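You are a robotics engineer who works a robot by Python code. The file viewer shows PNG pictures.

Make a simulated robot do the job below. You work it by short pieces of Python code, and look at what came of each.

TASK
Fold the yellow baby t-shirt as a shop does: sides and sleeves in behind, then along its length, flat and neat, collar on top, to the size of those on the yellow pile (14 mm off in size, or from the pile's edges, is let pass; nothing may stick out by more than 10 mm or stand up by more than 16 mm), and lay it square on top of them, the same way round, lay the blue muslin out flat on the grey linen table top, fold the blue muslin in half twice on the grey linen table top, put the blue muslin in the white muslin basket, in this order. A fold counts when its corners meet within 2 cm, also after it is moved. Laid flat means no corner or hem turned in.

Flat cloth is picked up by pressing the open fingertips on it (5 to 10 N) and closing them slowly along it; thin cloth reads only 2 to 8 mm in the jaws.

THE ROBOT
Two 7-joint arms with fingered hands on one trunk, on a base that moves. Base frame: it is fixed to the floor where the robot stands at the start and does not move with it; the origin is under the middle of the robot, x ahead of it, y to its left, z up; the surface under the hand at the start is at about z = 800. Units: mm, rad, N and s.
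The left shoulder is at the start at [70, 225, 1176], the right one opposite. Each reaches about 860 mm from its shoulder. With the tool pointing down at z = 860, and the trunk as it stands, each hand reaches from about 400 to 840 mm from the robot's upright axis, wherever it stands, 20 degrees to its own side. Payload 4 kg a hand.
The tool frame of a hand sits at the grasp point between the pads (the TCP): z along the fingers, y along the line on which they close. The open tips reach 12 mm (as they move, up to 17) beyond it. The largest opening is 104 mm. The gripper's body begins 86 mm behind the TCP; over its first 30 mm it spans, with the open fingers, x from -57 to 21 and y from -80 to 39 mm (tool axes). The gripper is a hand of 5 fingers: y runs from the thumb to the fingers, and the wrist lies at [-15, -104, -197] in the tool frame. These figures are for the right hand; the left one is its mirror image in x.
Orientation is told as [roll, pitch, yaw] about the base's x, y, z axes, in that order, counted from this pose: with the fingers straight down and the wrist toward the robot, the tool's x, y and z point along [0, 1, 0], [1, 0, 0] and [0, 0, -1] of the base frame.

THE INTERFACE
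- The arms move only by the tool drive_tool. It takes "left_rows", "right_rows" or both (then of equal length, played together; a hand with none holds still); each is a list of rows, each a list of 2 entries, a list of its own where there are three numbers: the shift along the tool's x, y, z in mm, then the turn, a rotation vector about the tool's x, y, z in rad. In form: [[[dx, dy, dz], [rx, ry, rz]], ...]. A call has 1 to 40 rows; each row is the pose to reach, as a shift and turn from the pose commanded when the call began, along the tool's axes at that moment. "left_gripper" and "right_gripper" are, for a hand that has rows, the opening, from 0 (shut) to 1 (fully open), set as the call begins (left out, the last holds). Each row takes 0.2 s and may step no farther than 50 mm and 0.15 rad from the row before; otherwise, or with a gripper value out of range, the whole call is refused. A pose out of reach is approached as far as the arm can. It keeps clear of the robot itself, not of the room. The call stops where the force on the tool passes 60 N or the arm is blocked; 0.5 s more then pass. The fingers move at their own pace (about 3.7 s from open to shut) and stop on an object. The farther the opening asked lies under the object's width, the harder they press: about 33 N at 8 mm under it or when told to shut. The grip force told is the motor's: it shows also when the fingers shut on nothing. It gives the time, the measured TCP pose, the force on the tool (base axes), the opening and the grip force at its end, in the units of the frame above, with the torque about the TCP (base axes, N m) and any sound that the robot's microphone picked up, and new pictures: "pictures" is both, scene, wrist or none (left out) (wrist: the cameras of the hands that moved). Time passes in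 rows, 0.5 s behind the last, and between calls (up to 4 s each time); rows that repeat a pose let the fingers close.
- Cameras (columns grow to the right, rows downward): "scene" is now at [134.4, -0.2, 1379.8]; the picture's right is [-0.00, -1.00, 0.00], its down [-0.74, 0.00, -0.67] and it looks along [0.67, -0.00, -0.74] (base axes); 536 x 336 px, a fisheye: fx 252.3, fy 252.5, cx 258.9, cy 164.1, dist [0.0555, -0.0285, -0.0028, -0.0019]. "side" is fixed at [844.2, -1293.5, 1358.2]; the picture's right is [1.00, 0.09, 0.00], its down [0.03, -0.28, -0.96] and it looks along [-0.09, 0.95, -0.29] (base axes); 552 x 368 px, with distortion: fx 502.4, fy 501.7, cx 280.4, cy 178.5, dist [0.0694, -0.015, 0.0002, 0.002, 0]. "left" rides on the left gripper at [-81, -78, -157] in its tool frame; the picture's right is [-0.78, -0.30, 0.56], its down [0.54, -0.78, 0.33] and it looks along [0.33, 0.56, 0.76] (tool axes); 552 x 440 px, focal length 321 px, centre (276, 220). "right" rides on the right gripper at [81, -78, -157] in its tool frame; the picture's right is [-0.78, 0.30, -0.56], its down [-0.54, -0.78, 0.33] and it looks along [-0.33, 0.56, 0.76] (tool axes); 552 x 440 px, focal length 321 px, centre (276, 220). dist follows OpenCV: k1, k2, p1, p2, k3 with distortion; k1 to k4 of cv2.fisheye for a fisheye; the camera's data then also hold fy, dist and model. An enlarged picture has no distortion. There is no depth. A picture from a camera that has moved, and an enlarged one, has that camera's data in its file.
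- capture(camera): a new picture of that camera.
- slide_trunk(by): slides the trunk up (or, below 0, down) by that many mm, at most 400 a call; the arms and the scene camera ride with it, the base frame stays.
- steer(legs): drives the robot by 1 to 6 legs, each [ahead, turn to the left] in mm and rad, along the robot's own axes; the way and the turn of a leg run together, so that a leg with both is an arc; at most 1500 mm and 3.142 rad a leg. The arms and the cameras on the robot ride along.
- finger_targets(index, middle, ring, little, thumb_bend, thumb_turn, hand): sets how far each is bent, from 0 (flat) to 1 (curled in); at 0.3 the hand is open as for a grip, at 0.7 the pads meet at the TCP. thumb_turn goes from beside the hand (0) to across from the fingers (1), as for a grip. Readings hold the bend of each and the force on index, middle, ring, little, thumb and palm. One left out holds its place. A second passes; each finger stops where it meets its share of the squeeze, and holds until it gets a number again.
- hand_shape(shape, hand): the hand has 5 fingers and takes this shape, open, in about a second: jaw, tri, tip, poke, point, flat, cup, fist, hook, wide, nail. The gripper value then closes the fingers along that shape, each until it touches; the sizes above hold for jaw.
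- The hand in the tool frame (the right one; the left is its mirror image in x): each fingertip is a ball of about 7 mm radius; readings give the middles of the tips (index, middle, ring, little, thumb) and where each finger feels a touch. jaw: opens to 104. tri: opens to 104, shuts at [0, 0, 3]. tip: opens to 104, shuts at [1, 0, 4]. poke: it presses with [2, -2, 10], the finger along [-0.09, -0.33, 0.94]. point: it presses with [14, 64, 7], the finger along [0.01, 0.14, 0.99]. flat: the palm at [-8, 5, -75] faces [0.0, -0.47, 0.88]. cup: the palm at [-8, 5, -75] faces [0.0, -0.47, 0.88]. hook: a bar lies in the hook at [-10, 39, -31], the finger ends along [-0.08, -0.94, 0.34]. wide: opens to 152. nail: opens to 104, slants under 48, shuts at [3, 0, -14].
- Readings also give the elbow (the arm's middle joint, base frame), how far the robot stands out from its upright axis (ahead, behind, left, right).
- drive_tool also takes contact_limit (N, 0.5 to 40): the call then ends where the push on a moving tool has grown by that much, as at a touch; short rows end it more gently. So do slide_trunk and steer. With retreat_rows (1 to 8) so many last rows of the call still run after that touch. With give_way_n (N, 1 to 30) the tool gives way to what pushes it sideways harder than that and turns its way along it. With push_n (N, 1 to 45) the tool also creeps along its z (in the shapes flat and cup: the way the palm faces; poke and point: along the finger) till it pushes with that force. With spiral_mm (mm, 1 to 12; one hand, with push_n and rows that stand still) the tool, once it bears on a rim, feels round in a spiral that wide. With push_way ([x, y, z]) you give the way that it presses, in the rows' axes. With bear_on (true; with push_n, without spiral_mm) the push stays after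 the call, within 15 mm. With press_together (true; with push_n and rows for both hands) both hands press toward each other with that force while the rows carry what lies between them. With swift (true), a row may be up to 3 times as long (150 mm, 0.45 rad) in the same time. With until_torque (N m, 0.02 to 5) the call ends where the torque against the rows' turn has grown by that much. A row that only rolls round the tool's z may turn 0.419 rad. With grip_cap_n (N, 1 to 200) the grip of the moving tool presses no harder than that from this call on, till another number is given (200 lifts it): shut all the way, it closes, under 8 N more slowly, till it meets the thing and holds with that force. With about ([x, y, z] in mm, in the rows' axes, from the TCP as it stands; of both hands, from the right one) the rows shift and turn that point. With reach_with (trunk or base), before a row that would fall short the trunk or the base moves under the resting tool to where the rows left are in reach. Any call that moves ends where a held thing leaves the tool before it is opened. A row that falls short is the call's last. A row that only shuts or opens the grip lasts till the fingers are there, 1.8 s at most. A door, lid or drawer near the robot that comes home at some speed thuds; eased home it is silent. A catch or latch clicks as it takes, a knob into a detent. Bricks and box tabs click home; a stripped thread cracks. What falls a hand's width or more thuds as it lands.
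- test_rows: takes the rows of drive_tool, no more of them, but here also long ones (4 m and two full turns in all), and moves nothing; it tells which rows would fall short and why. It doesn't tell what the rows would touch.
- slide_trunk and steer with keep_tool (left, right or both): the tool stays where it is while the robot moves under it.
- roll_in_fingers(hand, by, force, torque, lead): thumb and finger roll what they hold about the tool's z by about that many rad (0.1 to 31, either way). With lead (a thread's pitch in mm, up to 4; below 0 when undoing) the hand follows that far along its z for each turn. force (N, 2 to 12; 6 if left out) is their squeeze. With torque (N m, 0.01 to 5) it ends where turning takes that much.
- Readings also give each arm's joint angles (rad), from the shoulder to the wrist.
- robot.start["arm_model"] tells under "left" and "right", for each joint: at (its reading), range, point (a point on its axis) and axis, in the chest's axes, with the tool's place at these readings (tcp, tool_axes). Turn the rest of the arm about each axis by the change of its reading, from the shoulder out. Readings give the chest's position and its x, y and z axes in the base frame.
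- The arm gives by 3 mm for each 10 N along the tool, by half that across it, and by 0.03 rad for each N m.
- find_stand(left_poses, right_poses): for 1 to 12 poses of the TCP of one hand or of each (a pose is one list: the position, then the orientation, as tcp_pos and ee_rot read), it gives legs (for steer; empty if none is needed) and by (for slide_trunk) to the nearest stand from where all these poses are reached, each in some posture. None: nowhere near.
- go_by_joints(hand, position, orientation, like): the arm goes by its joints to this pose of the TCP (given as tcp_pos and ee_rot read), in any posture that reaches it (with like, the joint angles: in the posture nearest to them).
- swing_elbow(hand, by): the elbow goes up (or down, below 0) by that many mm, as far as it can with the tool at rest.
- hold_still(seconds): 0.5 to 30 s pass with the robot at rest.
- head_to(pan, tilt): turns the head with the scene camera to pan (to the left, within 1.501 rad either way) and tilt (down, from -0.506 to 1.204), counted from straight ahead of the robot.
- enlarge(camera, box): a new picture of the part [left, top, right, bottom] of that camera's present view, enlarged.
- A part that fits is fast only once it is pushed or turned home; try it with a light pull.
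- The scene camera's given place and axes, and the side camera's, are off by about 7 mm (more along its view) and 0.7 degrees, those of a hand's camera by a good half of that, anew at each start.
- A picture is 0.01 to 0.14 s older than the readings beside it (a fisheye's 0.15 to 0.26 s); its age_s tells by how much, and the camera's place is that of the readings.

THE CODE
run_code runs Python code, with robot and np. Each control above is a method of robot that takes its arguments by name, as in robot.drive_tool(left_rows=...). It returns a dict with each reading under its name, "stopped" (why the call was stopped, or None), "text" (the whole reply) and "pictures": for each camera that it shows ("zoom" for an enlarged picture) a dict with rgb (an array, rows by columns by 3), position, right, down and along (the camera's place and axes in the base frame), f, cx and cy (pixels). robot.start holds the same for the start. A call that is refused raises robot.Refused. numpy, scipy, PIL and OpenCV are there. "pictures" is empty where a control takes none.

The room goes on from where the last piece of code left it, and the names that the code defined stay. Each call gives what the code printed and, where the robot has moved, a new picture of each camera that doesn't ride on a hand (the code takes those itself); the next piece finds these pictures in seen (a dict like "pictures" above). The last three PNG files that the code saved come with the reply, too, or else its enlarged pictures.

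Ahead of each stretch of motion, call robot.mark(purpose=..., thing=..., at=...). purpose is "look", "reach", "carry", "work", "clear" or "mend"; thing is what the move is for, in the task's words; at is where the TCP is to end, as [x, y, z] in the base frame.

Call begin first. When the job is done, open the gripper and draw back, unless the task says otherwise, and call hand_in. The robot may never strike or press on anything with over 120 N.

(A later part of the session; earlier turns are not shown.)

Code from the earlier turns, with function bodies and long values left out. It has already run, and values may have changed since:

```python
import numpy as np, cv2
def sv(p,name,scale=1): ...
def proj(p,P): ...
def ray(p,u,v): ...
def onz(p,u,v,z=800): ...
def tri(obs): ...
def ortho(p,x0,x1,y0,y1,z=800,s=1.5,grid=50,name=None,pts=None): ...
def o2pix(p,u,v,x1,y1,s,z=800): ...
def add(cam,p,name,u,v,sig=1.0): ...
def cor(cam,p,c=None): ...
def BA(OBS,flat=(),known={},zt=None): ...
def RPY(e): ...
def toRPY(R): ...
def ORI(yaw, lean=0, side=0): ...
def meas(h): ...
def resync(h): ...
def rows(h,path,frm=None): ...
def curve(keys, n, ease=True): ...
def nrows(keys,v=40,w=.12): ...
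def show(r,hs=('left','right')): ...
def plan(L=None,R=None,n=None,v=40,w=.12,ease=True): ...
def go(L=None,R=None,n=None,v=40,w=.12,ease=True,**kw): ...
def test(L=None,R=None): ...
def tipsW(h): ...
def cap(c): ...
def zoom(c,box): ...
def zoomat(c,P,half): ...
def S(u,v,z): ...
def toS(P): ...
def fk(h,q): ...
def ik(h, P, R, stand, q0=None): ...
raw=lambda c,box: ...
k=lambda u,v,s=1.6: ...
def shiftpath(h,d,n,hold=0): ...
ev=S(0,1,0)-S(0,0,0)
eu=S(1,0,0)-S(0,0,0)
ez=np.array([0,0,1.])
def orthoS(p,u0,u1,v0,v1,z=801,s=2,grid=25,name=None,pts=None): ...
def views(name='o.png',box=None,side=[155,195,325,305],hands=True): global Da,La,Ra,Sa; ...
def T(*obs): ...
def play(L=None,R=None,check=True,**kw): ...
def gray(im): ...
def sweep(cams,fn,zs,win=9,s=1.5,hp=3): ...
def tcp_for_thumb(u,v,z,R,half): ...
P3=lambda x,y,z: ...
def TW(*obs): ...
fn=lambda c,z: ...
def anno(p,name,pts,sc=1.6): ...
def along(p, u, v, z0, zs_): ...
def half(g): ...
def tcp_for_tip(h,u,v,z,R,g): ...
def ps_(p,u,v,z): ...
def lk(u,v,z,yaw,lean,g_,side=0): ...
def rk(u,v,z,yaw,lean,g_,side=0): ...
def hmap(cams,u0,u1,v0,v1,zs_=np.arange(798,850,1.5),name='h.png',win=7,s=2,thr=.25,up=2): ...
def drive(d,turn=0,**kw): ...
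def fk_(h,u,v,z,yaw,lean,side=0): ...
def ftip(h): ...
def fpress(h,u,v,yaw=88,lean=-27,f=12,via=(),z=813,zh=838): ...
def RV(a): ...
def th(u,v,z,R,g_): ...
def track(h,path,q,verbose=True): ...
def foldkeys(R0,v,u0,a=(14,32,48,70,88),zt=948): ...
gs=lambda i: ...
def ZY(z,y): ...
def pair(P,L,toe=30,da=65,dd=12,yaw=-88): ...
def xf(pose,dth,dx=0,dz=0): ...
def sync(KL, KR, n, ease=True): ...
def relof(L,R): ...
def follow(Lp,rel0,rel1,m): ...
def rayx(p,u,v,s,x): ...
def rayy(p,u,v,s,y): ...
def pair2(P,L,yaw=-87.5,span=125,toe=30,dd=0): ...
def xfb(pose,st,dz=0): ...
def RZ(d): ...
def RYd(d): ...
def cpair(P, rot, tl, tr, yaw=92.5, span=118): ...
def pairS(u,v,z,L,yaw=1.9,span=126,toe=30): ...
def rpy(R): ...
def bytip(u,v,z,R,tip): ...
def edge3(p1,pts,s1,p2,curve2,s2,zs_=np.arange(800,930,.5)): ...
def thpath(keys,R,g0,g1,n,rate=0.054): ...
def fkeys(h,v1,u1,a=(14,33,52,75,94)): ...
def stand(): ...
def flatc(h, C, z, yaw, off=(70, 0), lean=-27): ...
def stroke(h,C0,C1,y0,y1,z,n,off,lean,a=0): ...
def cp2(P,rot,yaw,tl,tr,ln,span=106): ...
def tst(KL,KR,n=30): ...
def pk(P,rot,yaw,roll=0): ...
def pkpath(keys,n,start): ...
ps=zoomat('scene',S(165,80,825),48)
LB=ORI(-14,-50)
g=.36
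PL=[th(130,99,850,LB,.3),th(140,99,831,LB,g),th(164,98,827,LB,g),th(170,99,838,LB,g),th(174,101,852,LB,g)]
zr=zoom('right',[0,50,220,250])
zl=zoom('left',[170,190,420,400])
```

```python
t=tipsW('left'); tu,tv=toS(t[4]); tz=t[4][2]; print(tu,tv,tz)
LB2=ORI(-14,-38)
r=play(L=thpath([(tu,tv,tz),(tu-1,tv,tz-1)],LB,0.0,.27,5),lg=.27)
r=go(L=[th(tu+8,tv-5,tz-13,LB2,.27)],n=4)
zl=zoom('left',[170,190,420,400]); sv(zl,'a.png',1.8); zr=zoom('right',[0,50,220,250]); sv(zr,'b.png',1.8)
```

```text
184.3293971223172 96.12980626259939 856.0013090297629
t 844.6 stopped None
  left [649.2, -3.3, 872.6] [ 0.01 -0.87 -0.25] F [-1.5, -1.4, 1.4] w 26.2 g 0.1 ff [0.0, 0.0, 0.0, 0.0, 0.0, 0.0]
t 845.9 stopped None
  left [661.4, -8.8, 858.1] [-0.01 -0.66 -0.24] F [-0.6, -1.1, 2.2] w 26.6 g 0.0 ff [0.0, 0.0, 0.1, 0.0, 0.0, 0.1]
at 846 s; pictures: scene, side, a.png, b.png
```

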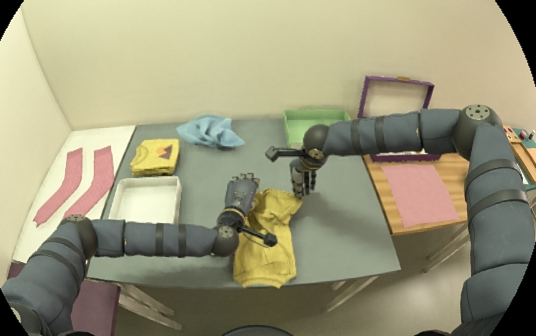

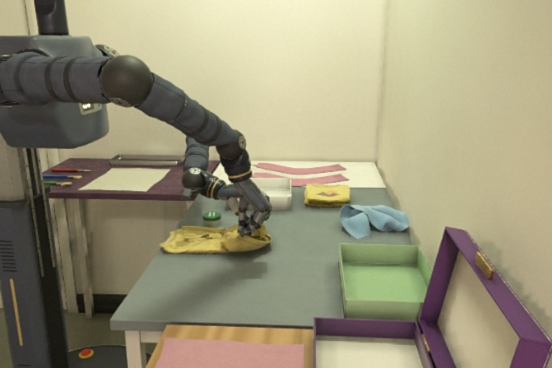

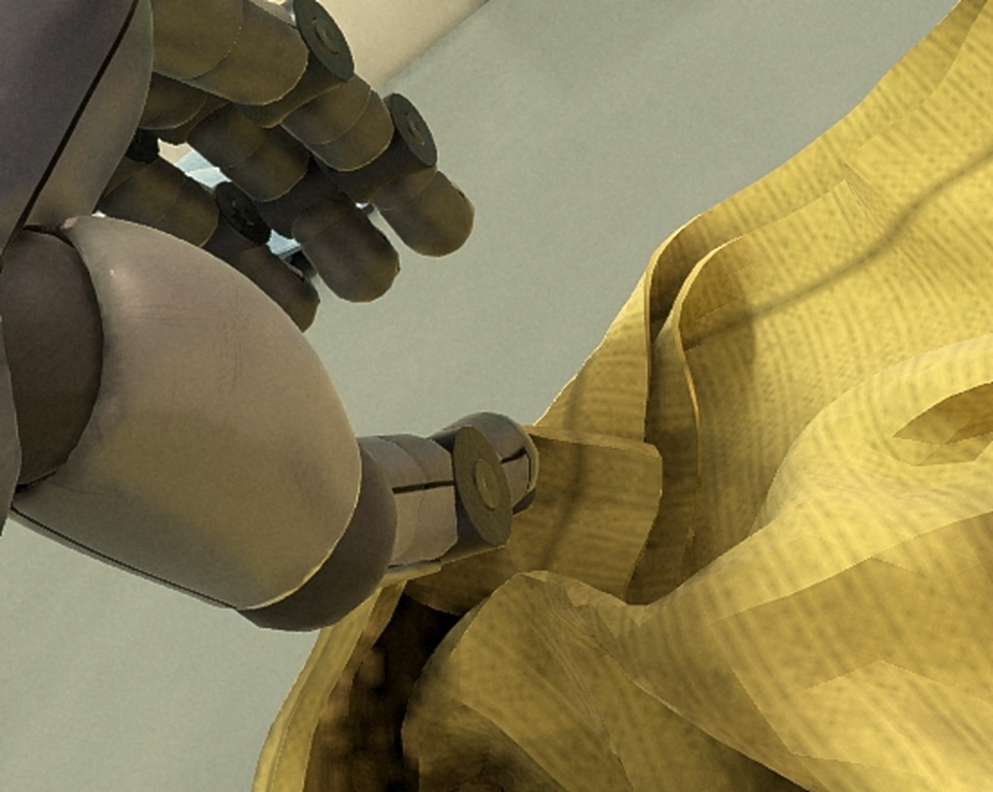

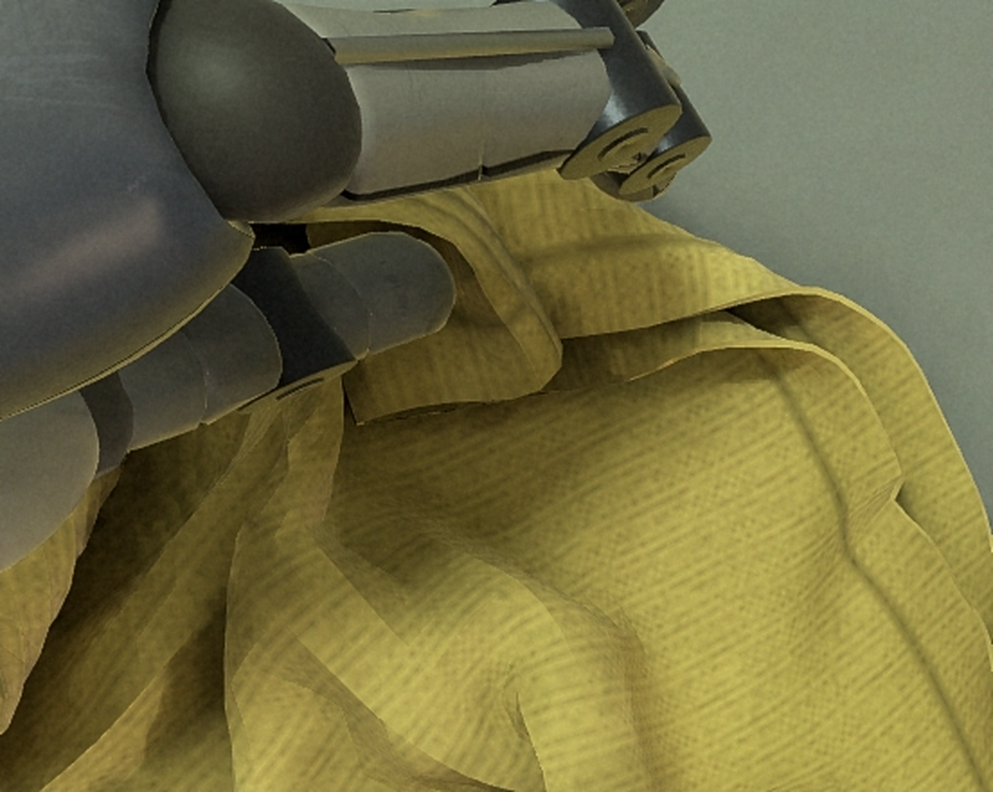

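```python
print('tip',T((zl,657,448,1.8),(zr,558,345,1.8)),T((zl,662,490,1.8),(zr,540,392,1.8)),'hemfold',T((zl,628,600,1.8),(zr,358,423,1.8)))
edge3(zl,[(540,428),(590,435),(630,441)],1.8,zr,[(440,215),(480,245),(520,285),(558,345)],1.8,np.arange(800,880,.5))
print('hem edge of piece');edge3(zl,[(648,300),(645,400)],1.8,zr,[(570,338),(650,325),(730,308),(800,293)],1.8,np.arange(800,880,.5))
t=tipsW('left'); print(np.c_[toS(t),t[:,2]].round(0))
zs=zoomat('side',S(190,80,840),35); sv(zs,'c.png',1.6)
```

```text
tip (array([207.5,  72. , 814.6]), array([1.6, 1.6])) (array([199.3,  72.1, 812.8]), array([1.3, 1.3])) hemfold (array([175.6,  85.9, 818.5]), array([1., 1.]))
(540, 428) [208.  84. 831.] 0.8
(590, 435) [207.  78. 824.] 1.0
(630, 441) [206.  73. 820.] 1.0
hem edge of piece
(648, 300) [230.  56. 826.] 0.8
(645, 400) [217.  67. 818.] 0.7
[[225.  76. 868.]
 [228.  94. 868.]
 [232. 109. 870.]
 [231. 126. 882.]
 [193.  92. 842.]]
at 846 s; pictures: c.png
```

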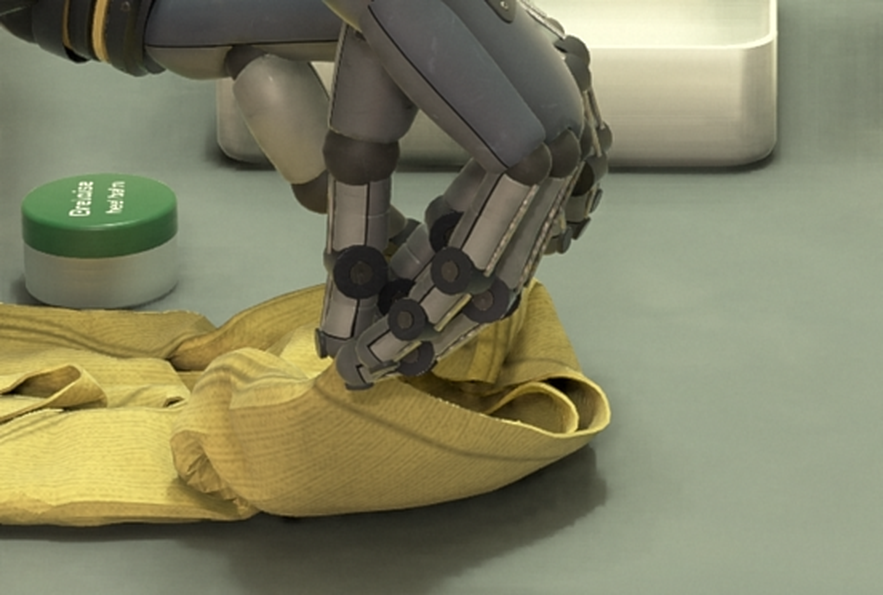

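```python
LB3=ORI(-10,-6)
r=go(L=[th(186,94,843,ORI(-12,-26),.3),th(182,97,836,LB3,.33)],n=6,lg=.33)
zl=zoom('left',[170,190,420,400]); sv(zl,'a.png',1.8); zr=zoom('right',[0,50,220,250]); sv(zr,'b.png',1.8)
t=tipsW('left'); print(np.c_[toS(t),t[:,2]].round(0))
```

```text
t 847.6 stopped None
  left [659.8, -3.7, 840.8] [ 0.   -0.1  -0.17] F [0.4, -1.0, 2.2] w 33.2 g 0.1 ff [0.0, 0.0, 0.0, 0.0, 0.0, 0.0]
[[229.  81. 839.]
 [231.  99. 839.]
 [237. 114. 843.]
 [239. 130. 856.]
 [183.  97. 835.]]
at 848 s; pictures: scene, side, a.png, b.png
```

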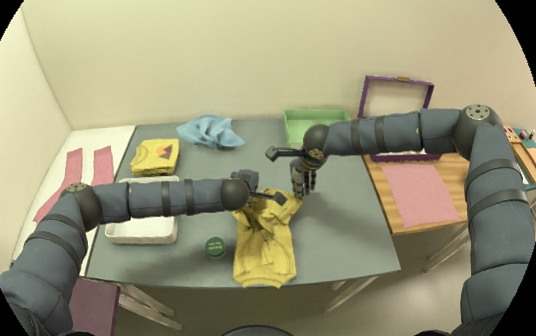

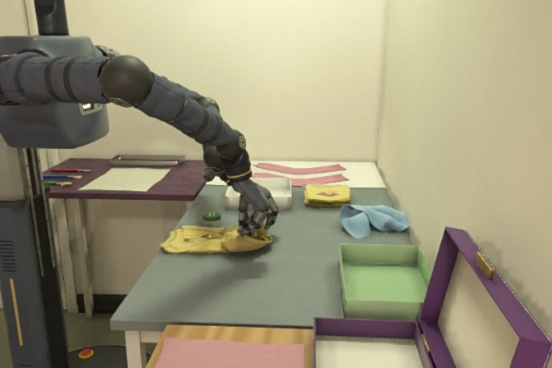

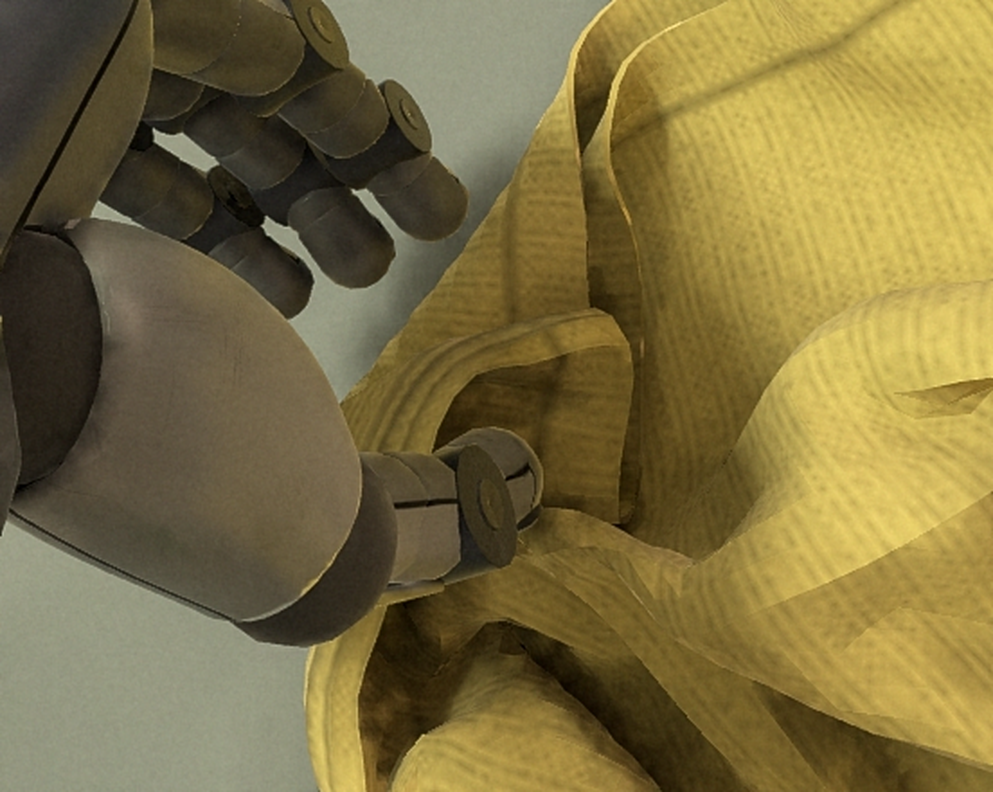

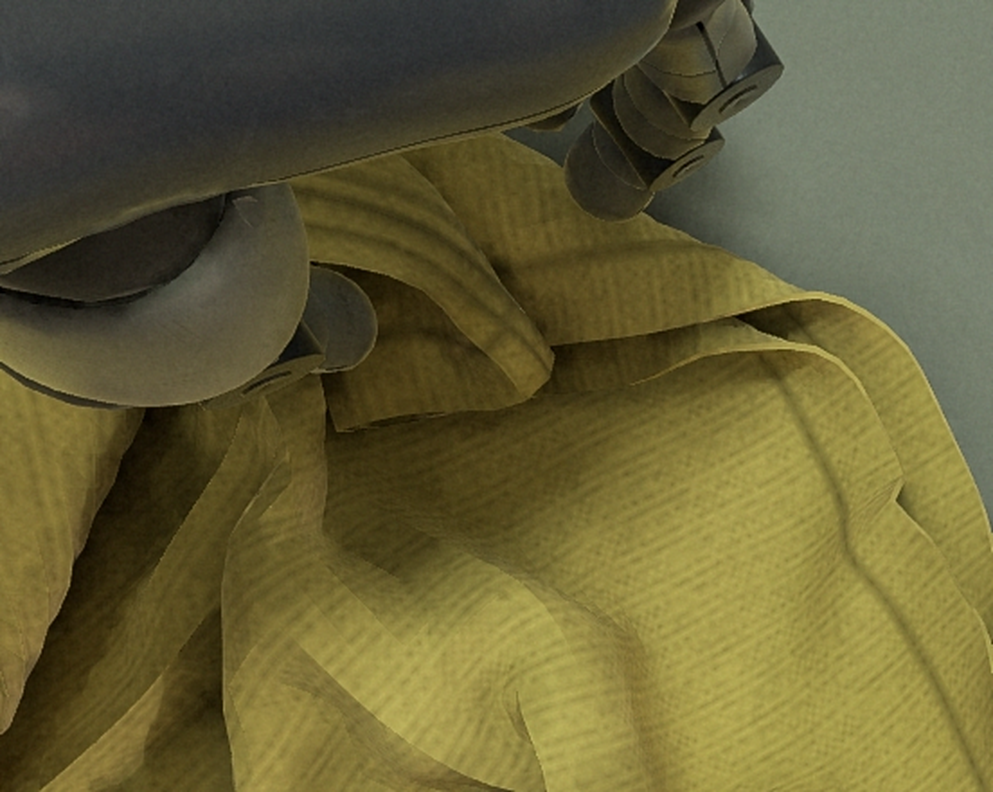

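```python
r=play(L=shiftpath('left',-6*eu-7*ez-1*ev,3,5),lg=0,grip_cap_n=14)
zl=zoom('left',[170,190,420,400]); sv(zl,'a.png',1.8); zr=zoom('right',[0,50,220,250]); sv(zr,'b.png',1.8)
```

```text
t 849.6 stopped None
  left [654.3, -4.5, 833.6] [ 0.   -0.11 -0.17] F [1.6, -1.2, 2.7] w 0.0 g 14.3 ff [0.0, 0.0, 0.0, 0.0, 0.0, 0.0]
at 850 s; pictures: scene, side, a.png, b.png
```

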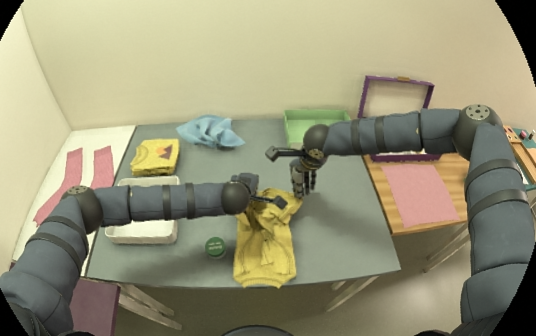

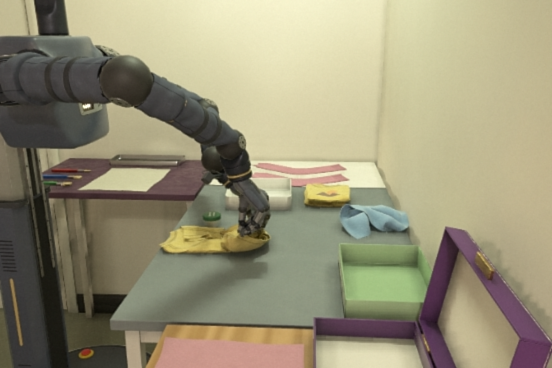

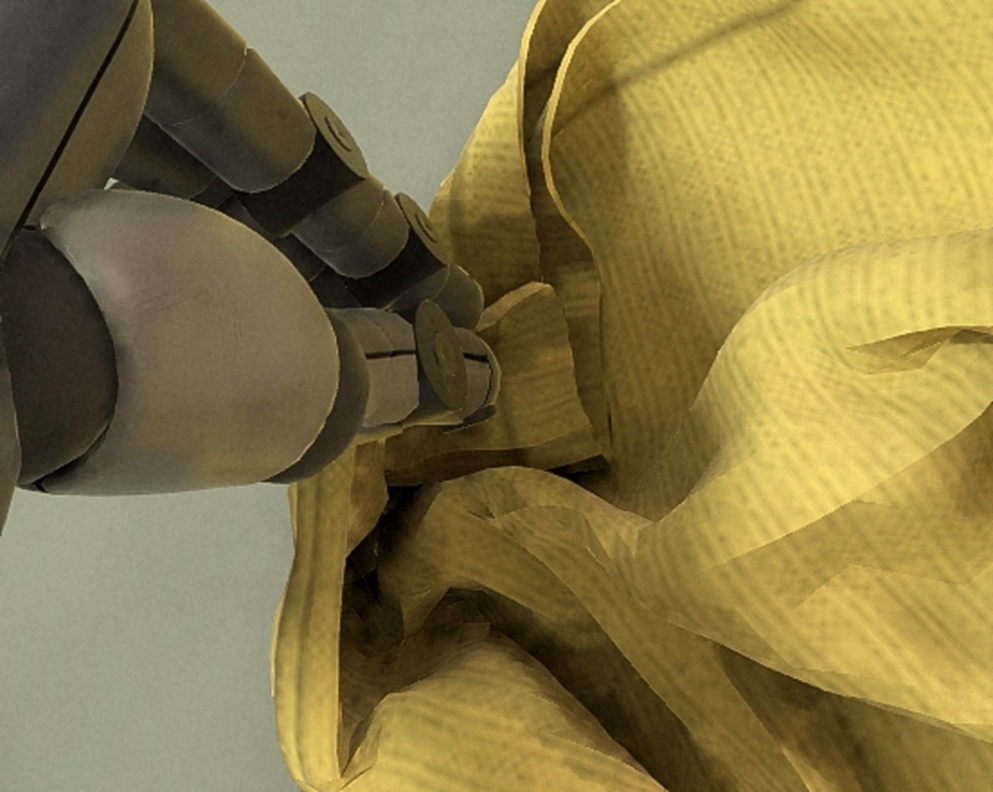

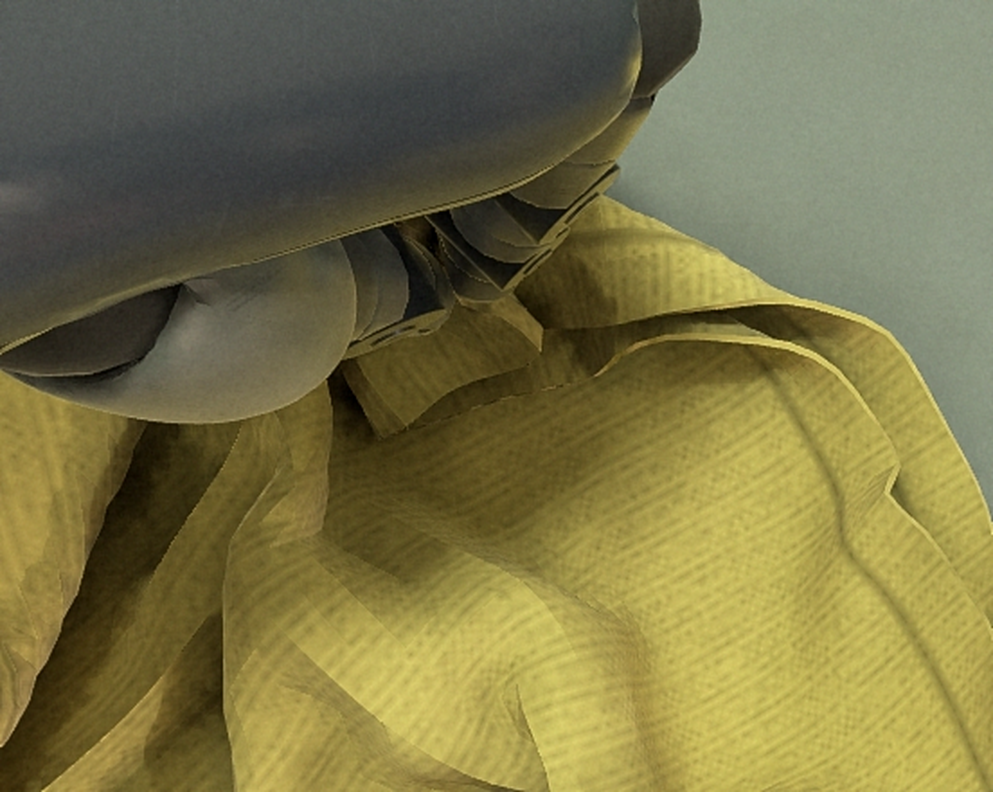

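```python
KL=[(S(204,106,866),ORI(-2,-4)),(S(222,145,880),ORI(8,0)),(S(240,172,862),ORI(14,4))]
KR=[(S(205,-42,884),ORI(14,22)),(S(235,-44,878),ORI(20,22)),(S(262,-46,858),ORI(24,22))]
robot.mark(purpose='mend',thing='yellow baby t-shirt hem, spread flat',at=KL[-1][0].tolist())
r=play(**sync(KL,KR,10))
pl=cap('left'); pr=cap('right'); sv(np.hstack([pl['rgb'],pr['rgb']]),'a.png',1.5)
zs=zoomat('side',S(130,50,830),55); sv(zs,'c.png',1.6)
ps=zoomat('scene',S(120,60,810),85); orthoS(ps,-90,310,-110,230,z=808,s=2.1,name='b.png')
```

```text
t 852.2 stopped None
  left [692.4, 77.9, 860.7] [0.   0.07 0.25] F [0.5, -2.0, 1.1] w 0.0 g 14.3 ff [0.0, 0.0, 0.0, 0.0, 0.1, 0.1]
  right [720.2, -139.7, 857.3] [0.   0.38 0.41] F [-0.1, -1.3, 1.0] w 0.0 g 13.8 ff [0.0, 0.1, 0.1, 0.1, 0.0, 0.0]
at 852 s; pictures: scene, side, a.png, c.png, b.png
```

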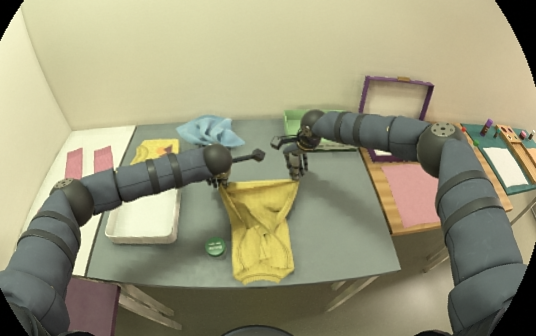

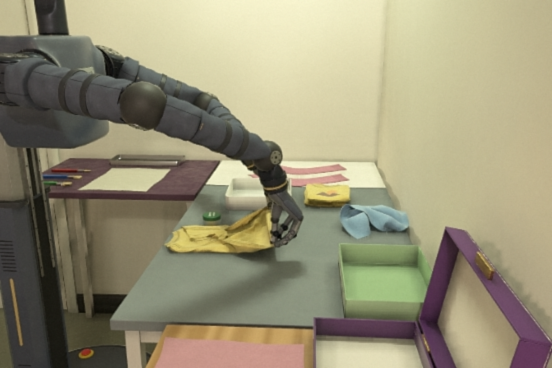

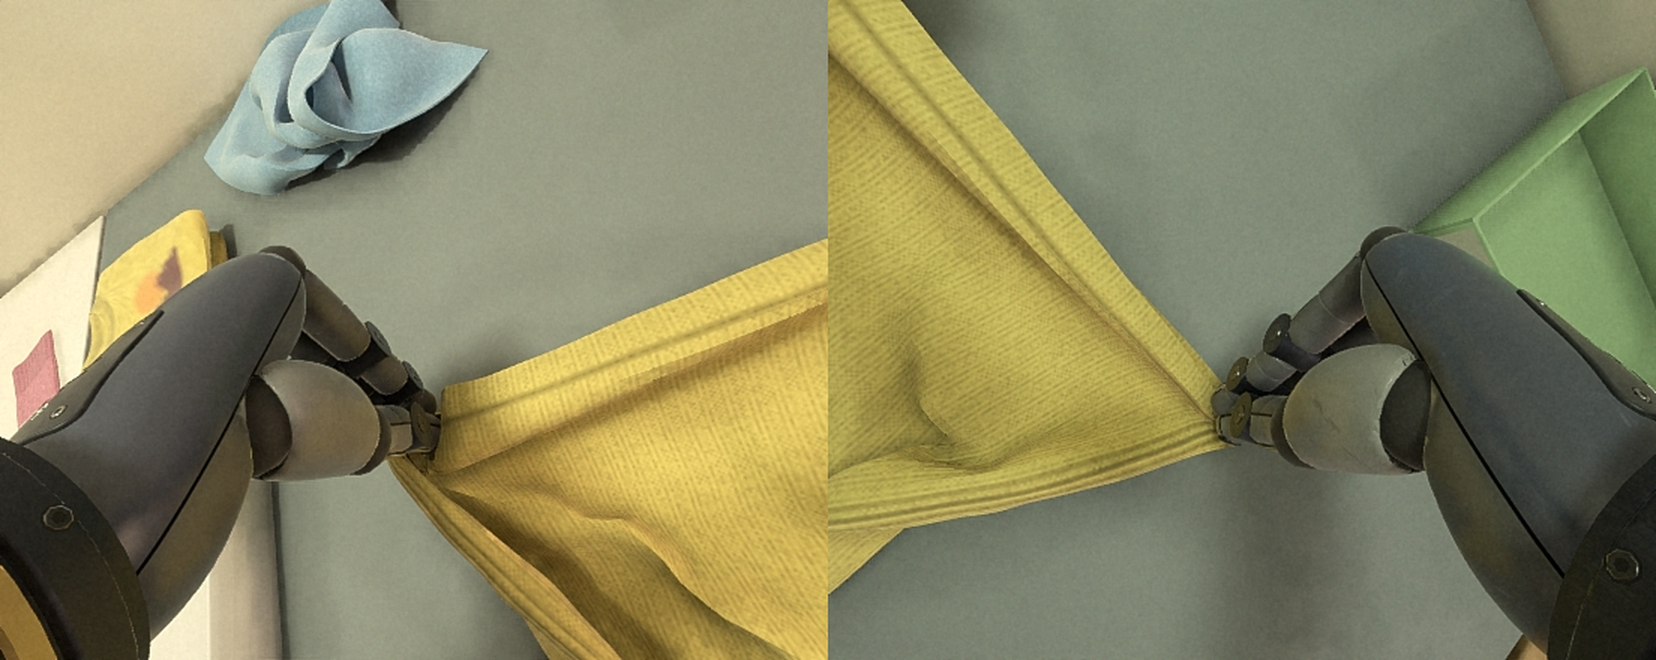

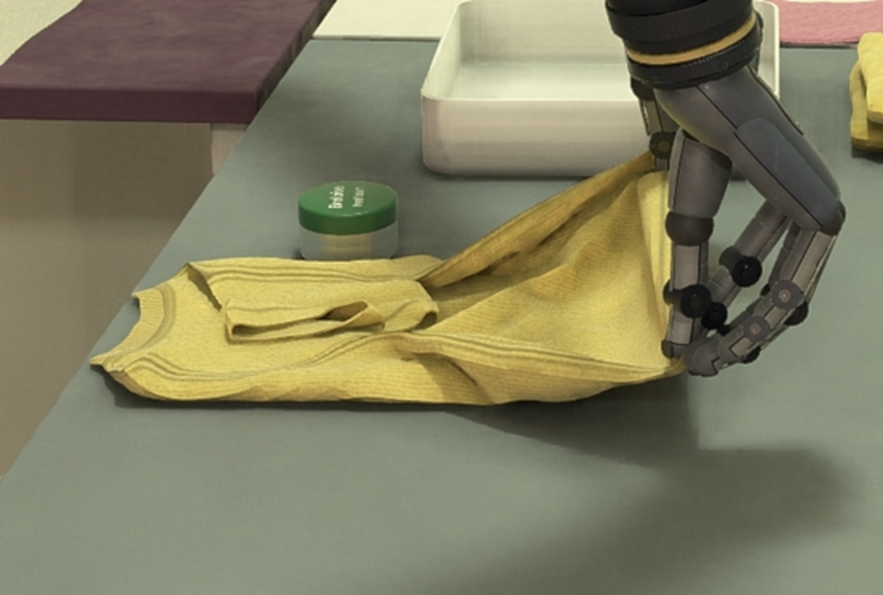

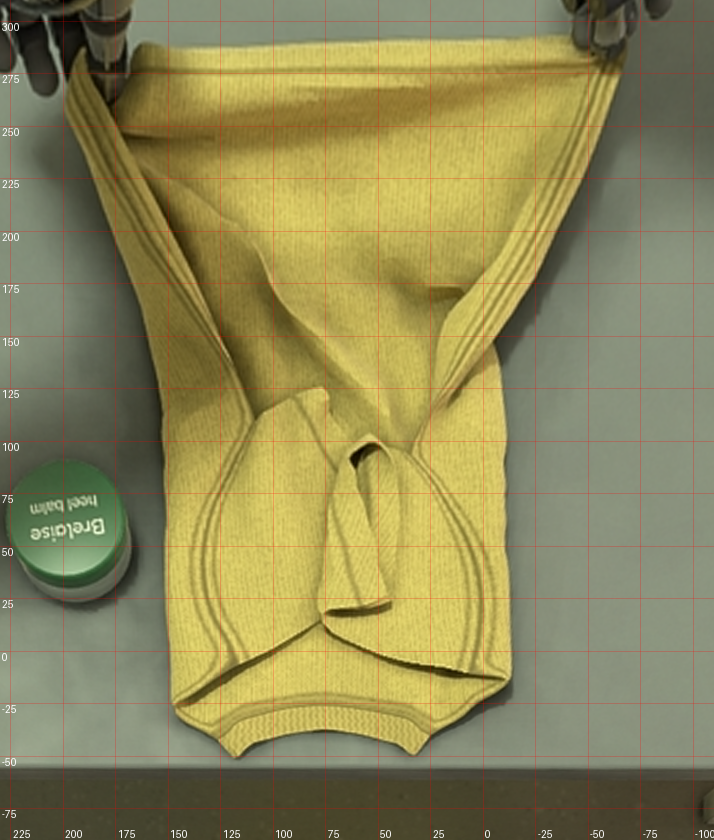

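```python
LQ=ORI(0,4)
r=play(**sync([(S(243,181,828),ORI(6,4))],[(S(266,-34,828),ORI(24,22))],4))
KR=[(S(262,-20,858),ORI(26,22)),(S(260,14,868),ORI(28,22)),(S(264,42,852),ORI(30,22)),(S(267,54,832),ORI(30,22))]
KL=[(S(243,181,826),ORI(2,4)),(S(243,181,826),ORI(-2,4)),(S(243,181,826),ORI(-6,4)),(S(243,181,826),ORI(-8,4))]
robot.mark(purpose='work',thing='yellow baby t-shirt, fold the side in',at=KR[-1][0].tolist())
r=play(**sync(KL,KR,10))
pl=cap('left'); pr=cap('right'); sv(np.hstack([pl['rgb'],pr['rgb']]),'a.png',1.5)
zs=zoomat('side',S(130,50,820),55); sv(zs,'c.png',1.6)
ps=zoomat('scene',S(120,60,810),85); orthoS(ps,-90,310,-110,230,z=808,s=2.1,name='b.png')
```

```text
t 853.8 stopped None
  left [694.3, 87.4, 826.9] [0.   0.07 0.1 ] F [1.3, -1.2, 1.1] w 0.0 g 14.5 ff [0.1, 0.0, 0.1, 0.0, 0.1, 0.0]
  right [724.2, -128.2, 827.8] [0.   0.38 0.41] F [0.9, -0.8, 1.5] w 0.0 g 13.8 ff [0.0, 0.1, 0.0, 0.1, 0.0, 0.0]
t 856.3 stopped None
  left [694.7, 86.9, 825.4] [ 0.    0.07 -0.14] F [1.2, -0.5, 1.1] w 0.0 g 14.2 ff [0.1, 0.0, 0.0, 0.1, 0.0, 0.0]
  right [721.9, -40.0, 831.6] [0.   0.38 0.52] F [0.2, 0.0, -0.1] w 0.0 g 13.6 ff [0.1, 0.0, 0.1, 0.1, 0.1, 0.1]
at 856 s; pictures: scene, side, a.png, c.png, b.png
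```

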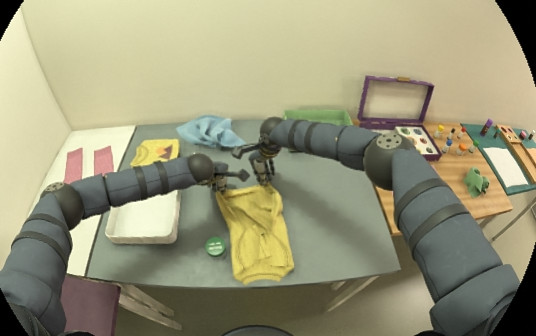

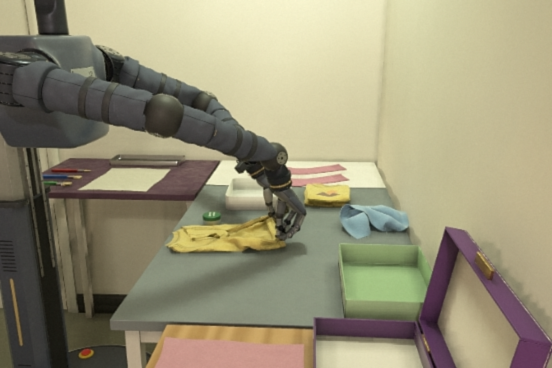

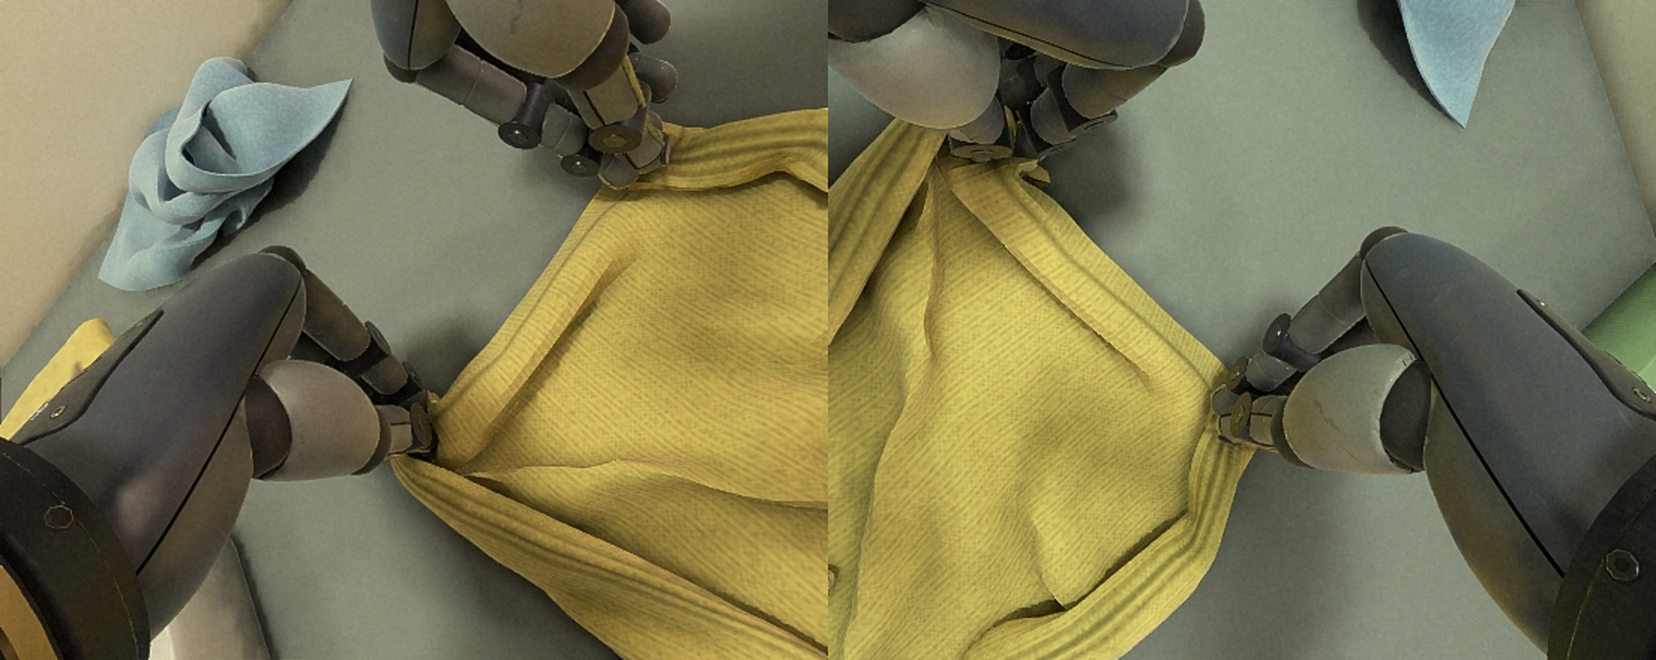

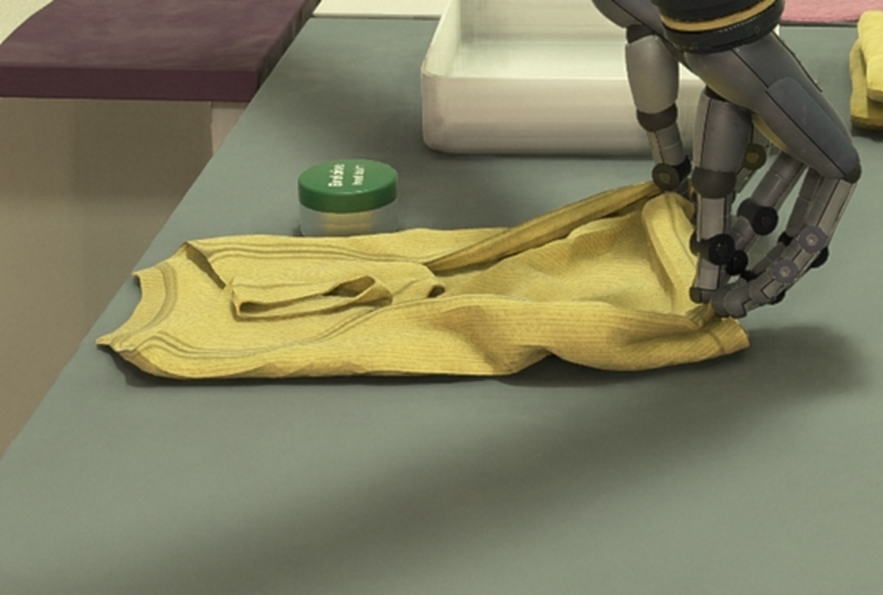

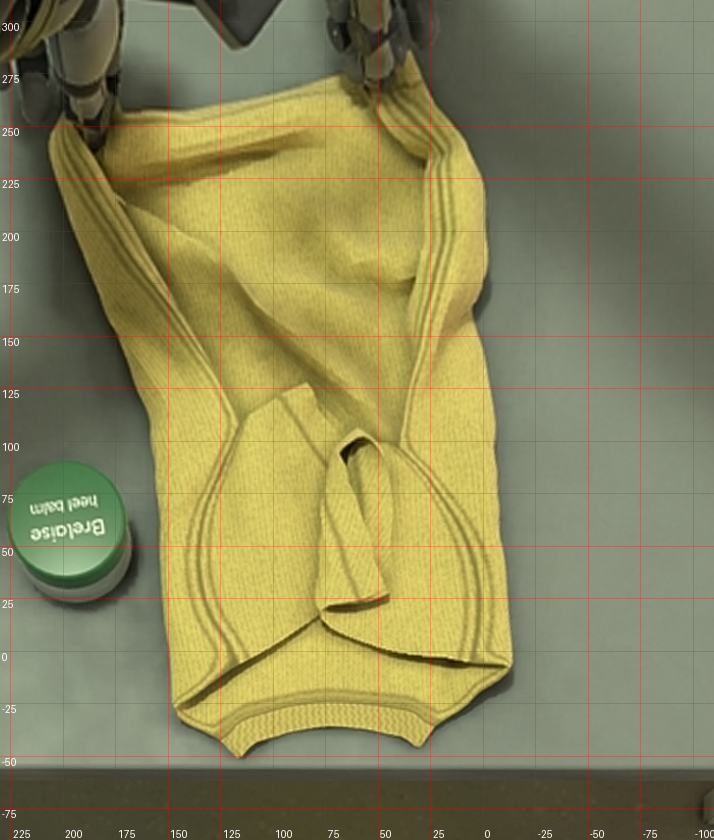

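```python
r=play(**sync([(S(246,180,826),ORI(-10,4))],[(S(276,56,838),ORI(32,22)),(S(286,62,832),ORI(34,22))],5))
zl=zoom('left',[280,20,552,260]); sv(zl,'a.png',1.6)
zs=zoomat('side',S(200,50,820),40); sv(zs,'c.png',1.6)
ps=zoomat('scene',S(120,60,810),85); orthoS(ps,-90,330,-110,230,z=808,s=2.1,name='b.png')
```

```text
Traceback (most recent call last):
  File "code347", line 2, in <module>
    r=play(**sync([(S(246,180,826),ORI(-10,4))],[(S(276,56,838),ORI(32,22)),(S(286,62,832),ORI(34,22))],5))
             ~~~~^^^^^^^^^^^^^^^^^^^^^^^^^^^^^^^^^^^^^^^^^^^^^^^^^^^^^^^^^^^^^^^^^^^^^^^^^^^^^^^^^^^^^^^^^
  File "code203", line 19, in sync
    f=PchipInterpolator(t,P); sl=Slerp(t,Rs); out.append([(f(x),sl(x).as_matrix()) for x in s])
ValueError: The length of `y` along `axis`=0 doesn't match the length of `x`
at 856 s; pictures: none, as the robot has not moved
```

```python
r=go(L=[(S(246,180,826),ORI(-10,4))],R=[(S(276,56,838),ORI(32,22)),(S(286,62,832),ORI(34,22))],n=5)
zl=zoom('left',[280,20,552,260]); sv(zl,'a.png',1.6)
zs=zoomat('side',S(200,50,820),40); sv(zs,'c.png',1.6)
ps=zoomat('scene',S(120,60,810),85); orthoS(ps,-90,330,-110,230,z=808,s=2.1,name='b.png')
```

```text
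t 857.9 stopped None
  left [697.5, 85.9, 825.3] [ 0.    0.07 -0.18] F [0.4, -0.6, 1.2] w 0.0 g 13.6 ff [0.0, 0.1, 0.1, 0.1, 0.0, 0.0]
  right [740.4, -31.2, 831.8] [0.   0.39 0.59] F [-0.2, 2.1, 0.7] w 0.0 g 14.2 ff [0.1, 0.1, 0.0, 0.0, 0.0, 0.0]
at 858 s; pictures: scene, side, a.png, c.png, b.png
```

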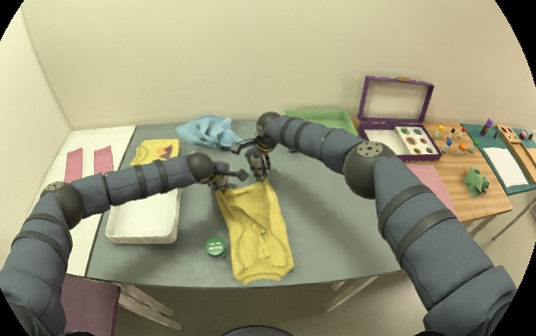

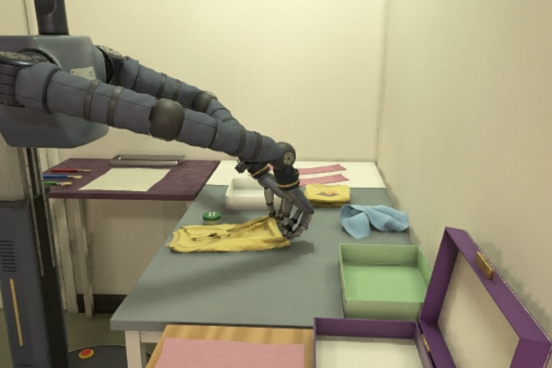

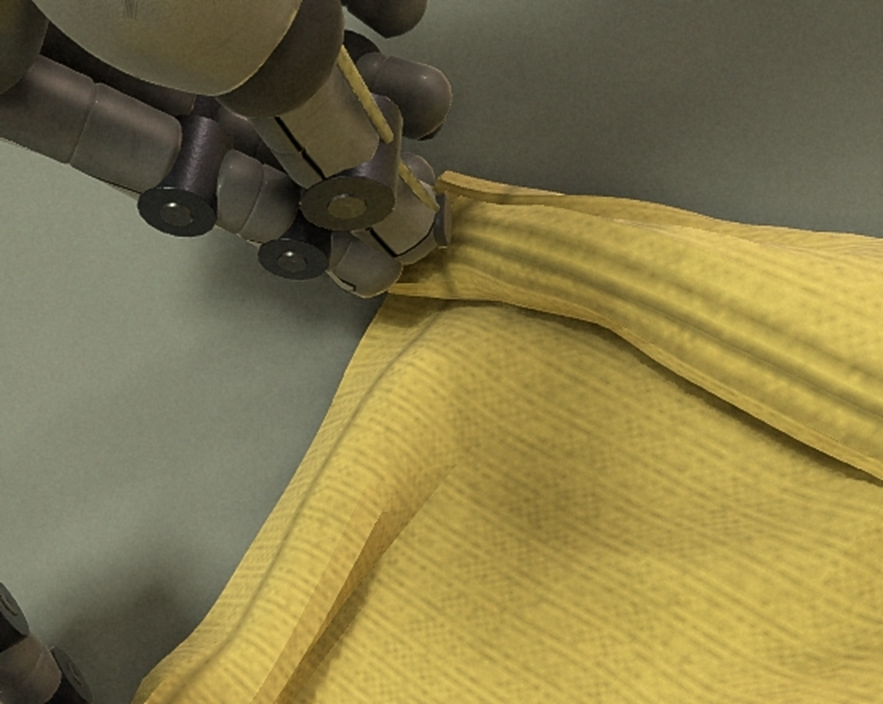

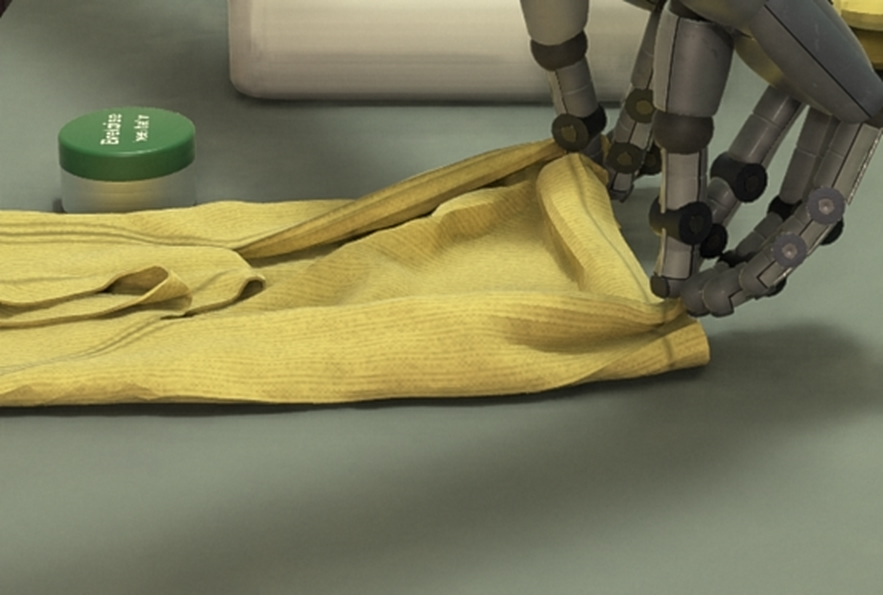

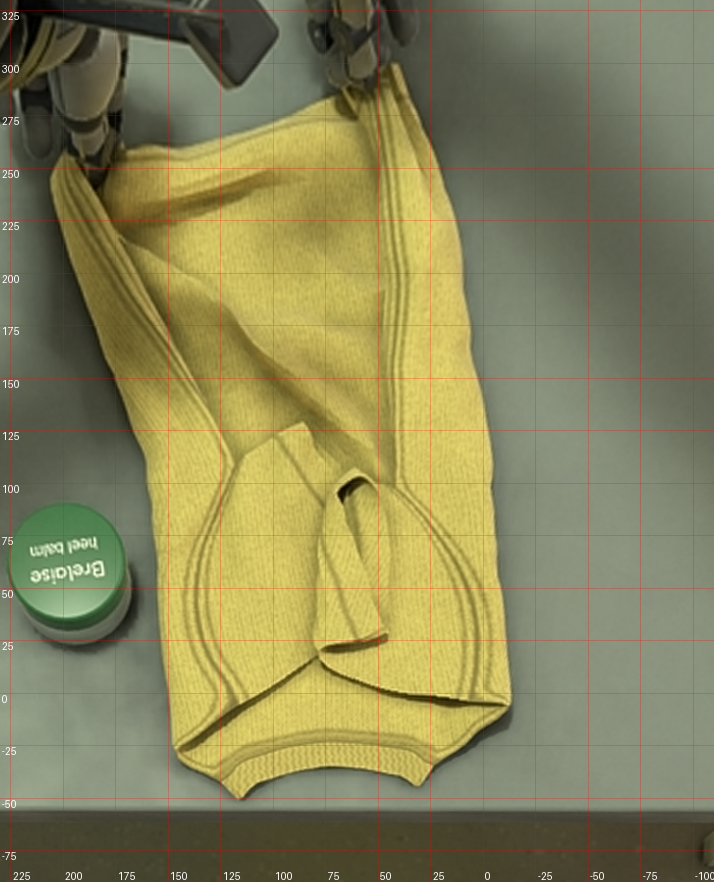

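```python
robot.mark(purpose='clear',thing='yellow baby t-shirt right hem corner',at=S(290,-40,900).tolist())
r=play(R=shiftpath('right',[0,0,-3],3),rg=.22)
KR=[(S(306,62,836),ORI(34,20)),(S(316,40,868),ORI(36,14)),(S(270,-70,905),ORI(45,0))]
r=go(R=KR,rg=.28)
KL=[(S(248,178,852),ORI(4,4)),(S(252,156,866),ORI(22,4)),(S(257,136,850),ORI(38,4)),(S(259,128,828),ORI(46,4))]
robot.mark(purpose='work',thing='yellow baby t-shirt, fold the side in',at=KL[-1][0].tolist())
r=go(L=KL,n=11)
pl=cap('left'); pr=cap('right'); sv(np.hstack([pl['rgb'],pr['rgb']]),'a.png',1.5)
zs=zoomat('side',S(150,80,820),50); sv(zs,'c.png',1.6)
ps=zoomat('scene',S(120,60,810),85); orthoS(ps,-90,330,-110,230,z=808,s=2.1,name='b.png')
```

```text
t 859.5 stopped None
  right [741.3, -31.8, 829.1] [-0.    0.39  0.59] F [0.2, 1.7, 1.0] w 23.4 g 0.1 ff [0.1, 0.0, 0.0, 0.0, 0.0, 0.0]
t 861.4 stopped None
  right [728.7, -164.1, 905.8] [-0.   -0.    0.78] F [0.6, -1.5, -0.2] w 29.7 g 0.2 ff [0.0, 0.1, 0.1, 0.0, 0.0, 0.0]
t 864.0 stopped None
  left [712.0, 34.6, 826.8] [0.   0.07 0.8 ] F [0.7, -0.5, 1.7] w 0.0 g 14.5 ff [0.1, 0.0, 0.0, 0.0, 0.0, 0.0]
at 864 s; pictures: scene, side, a.png, c.png, b.png
```

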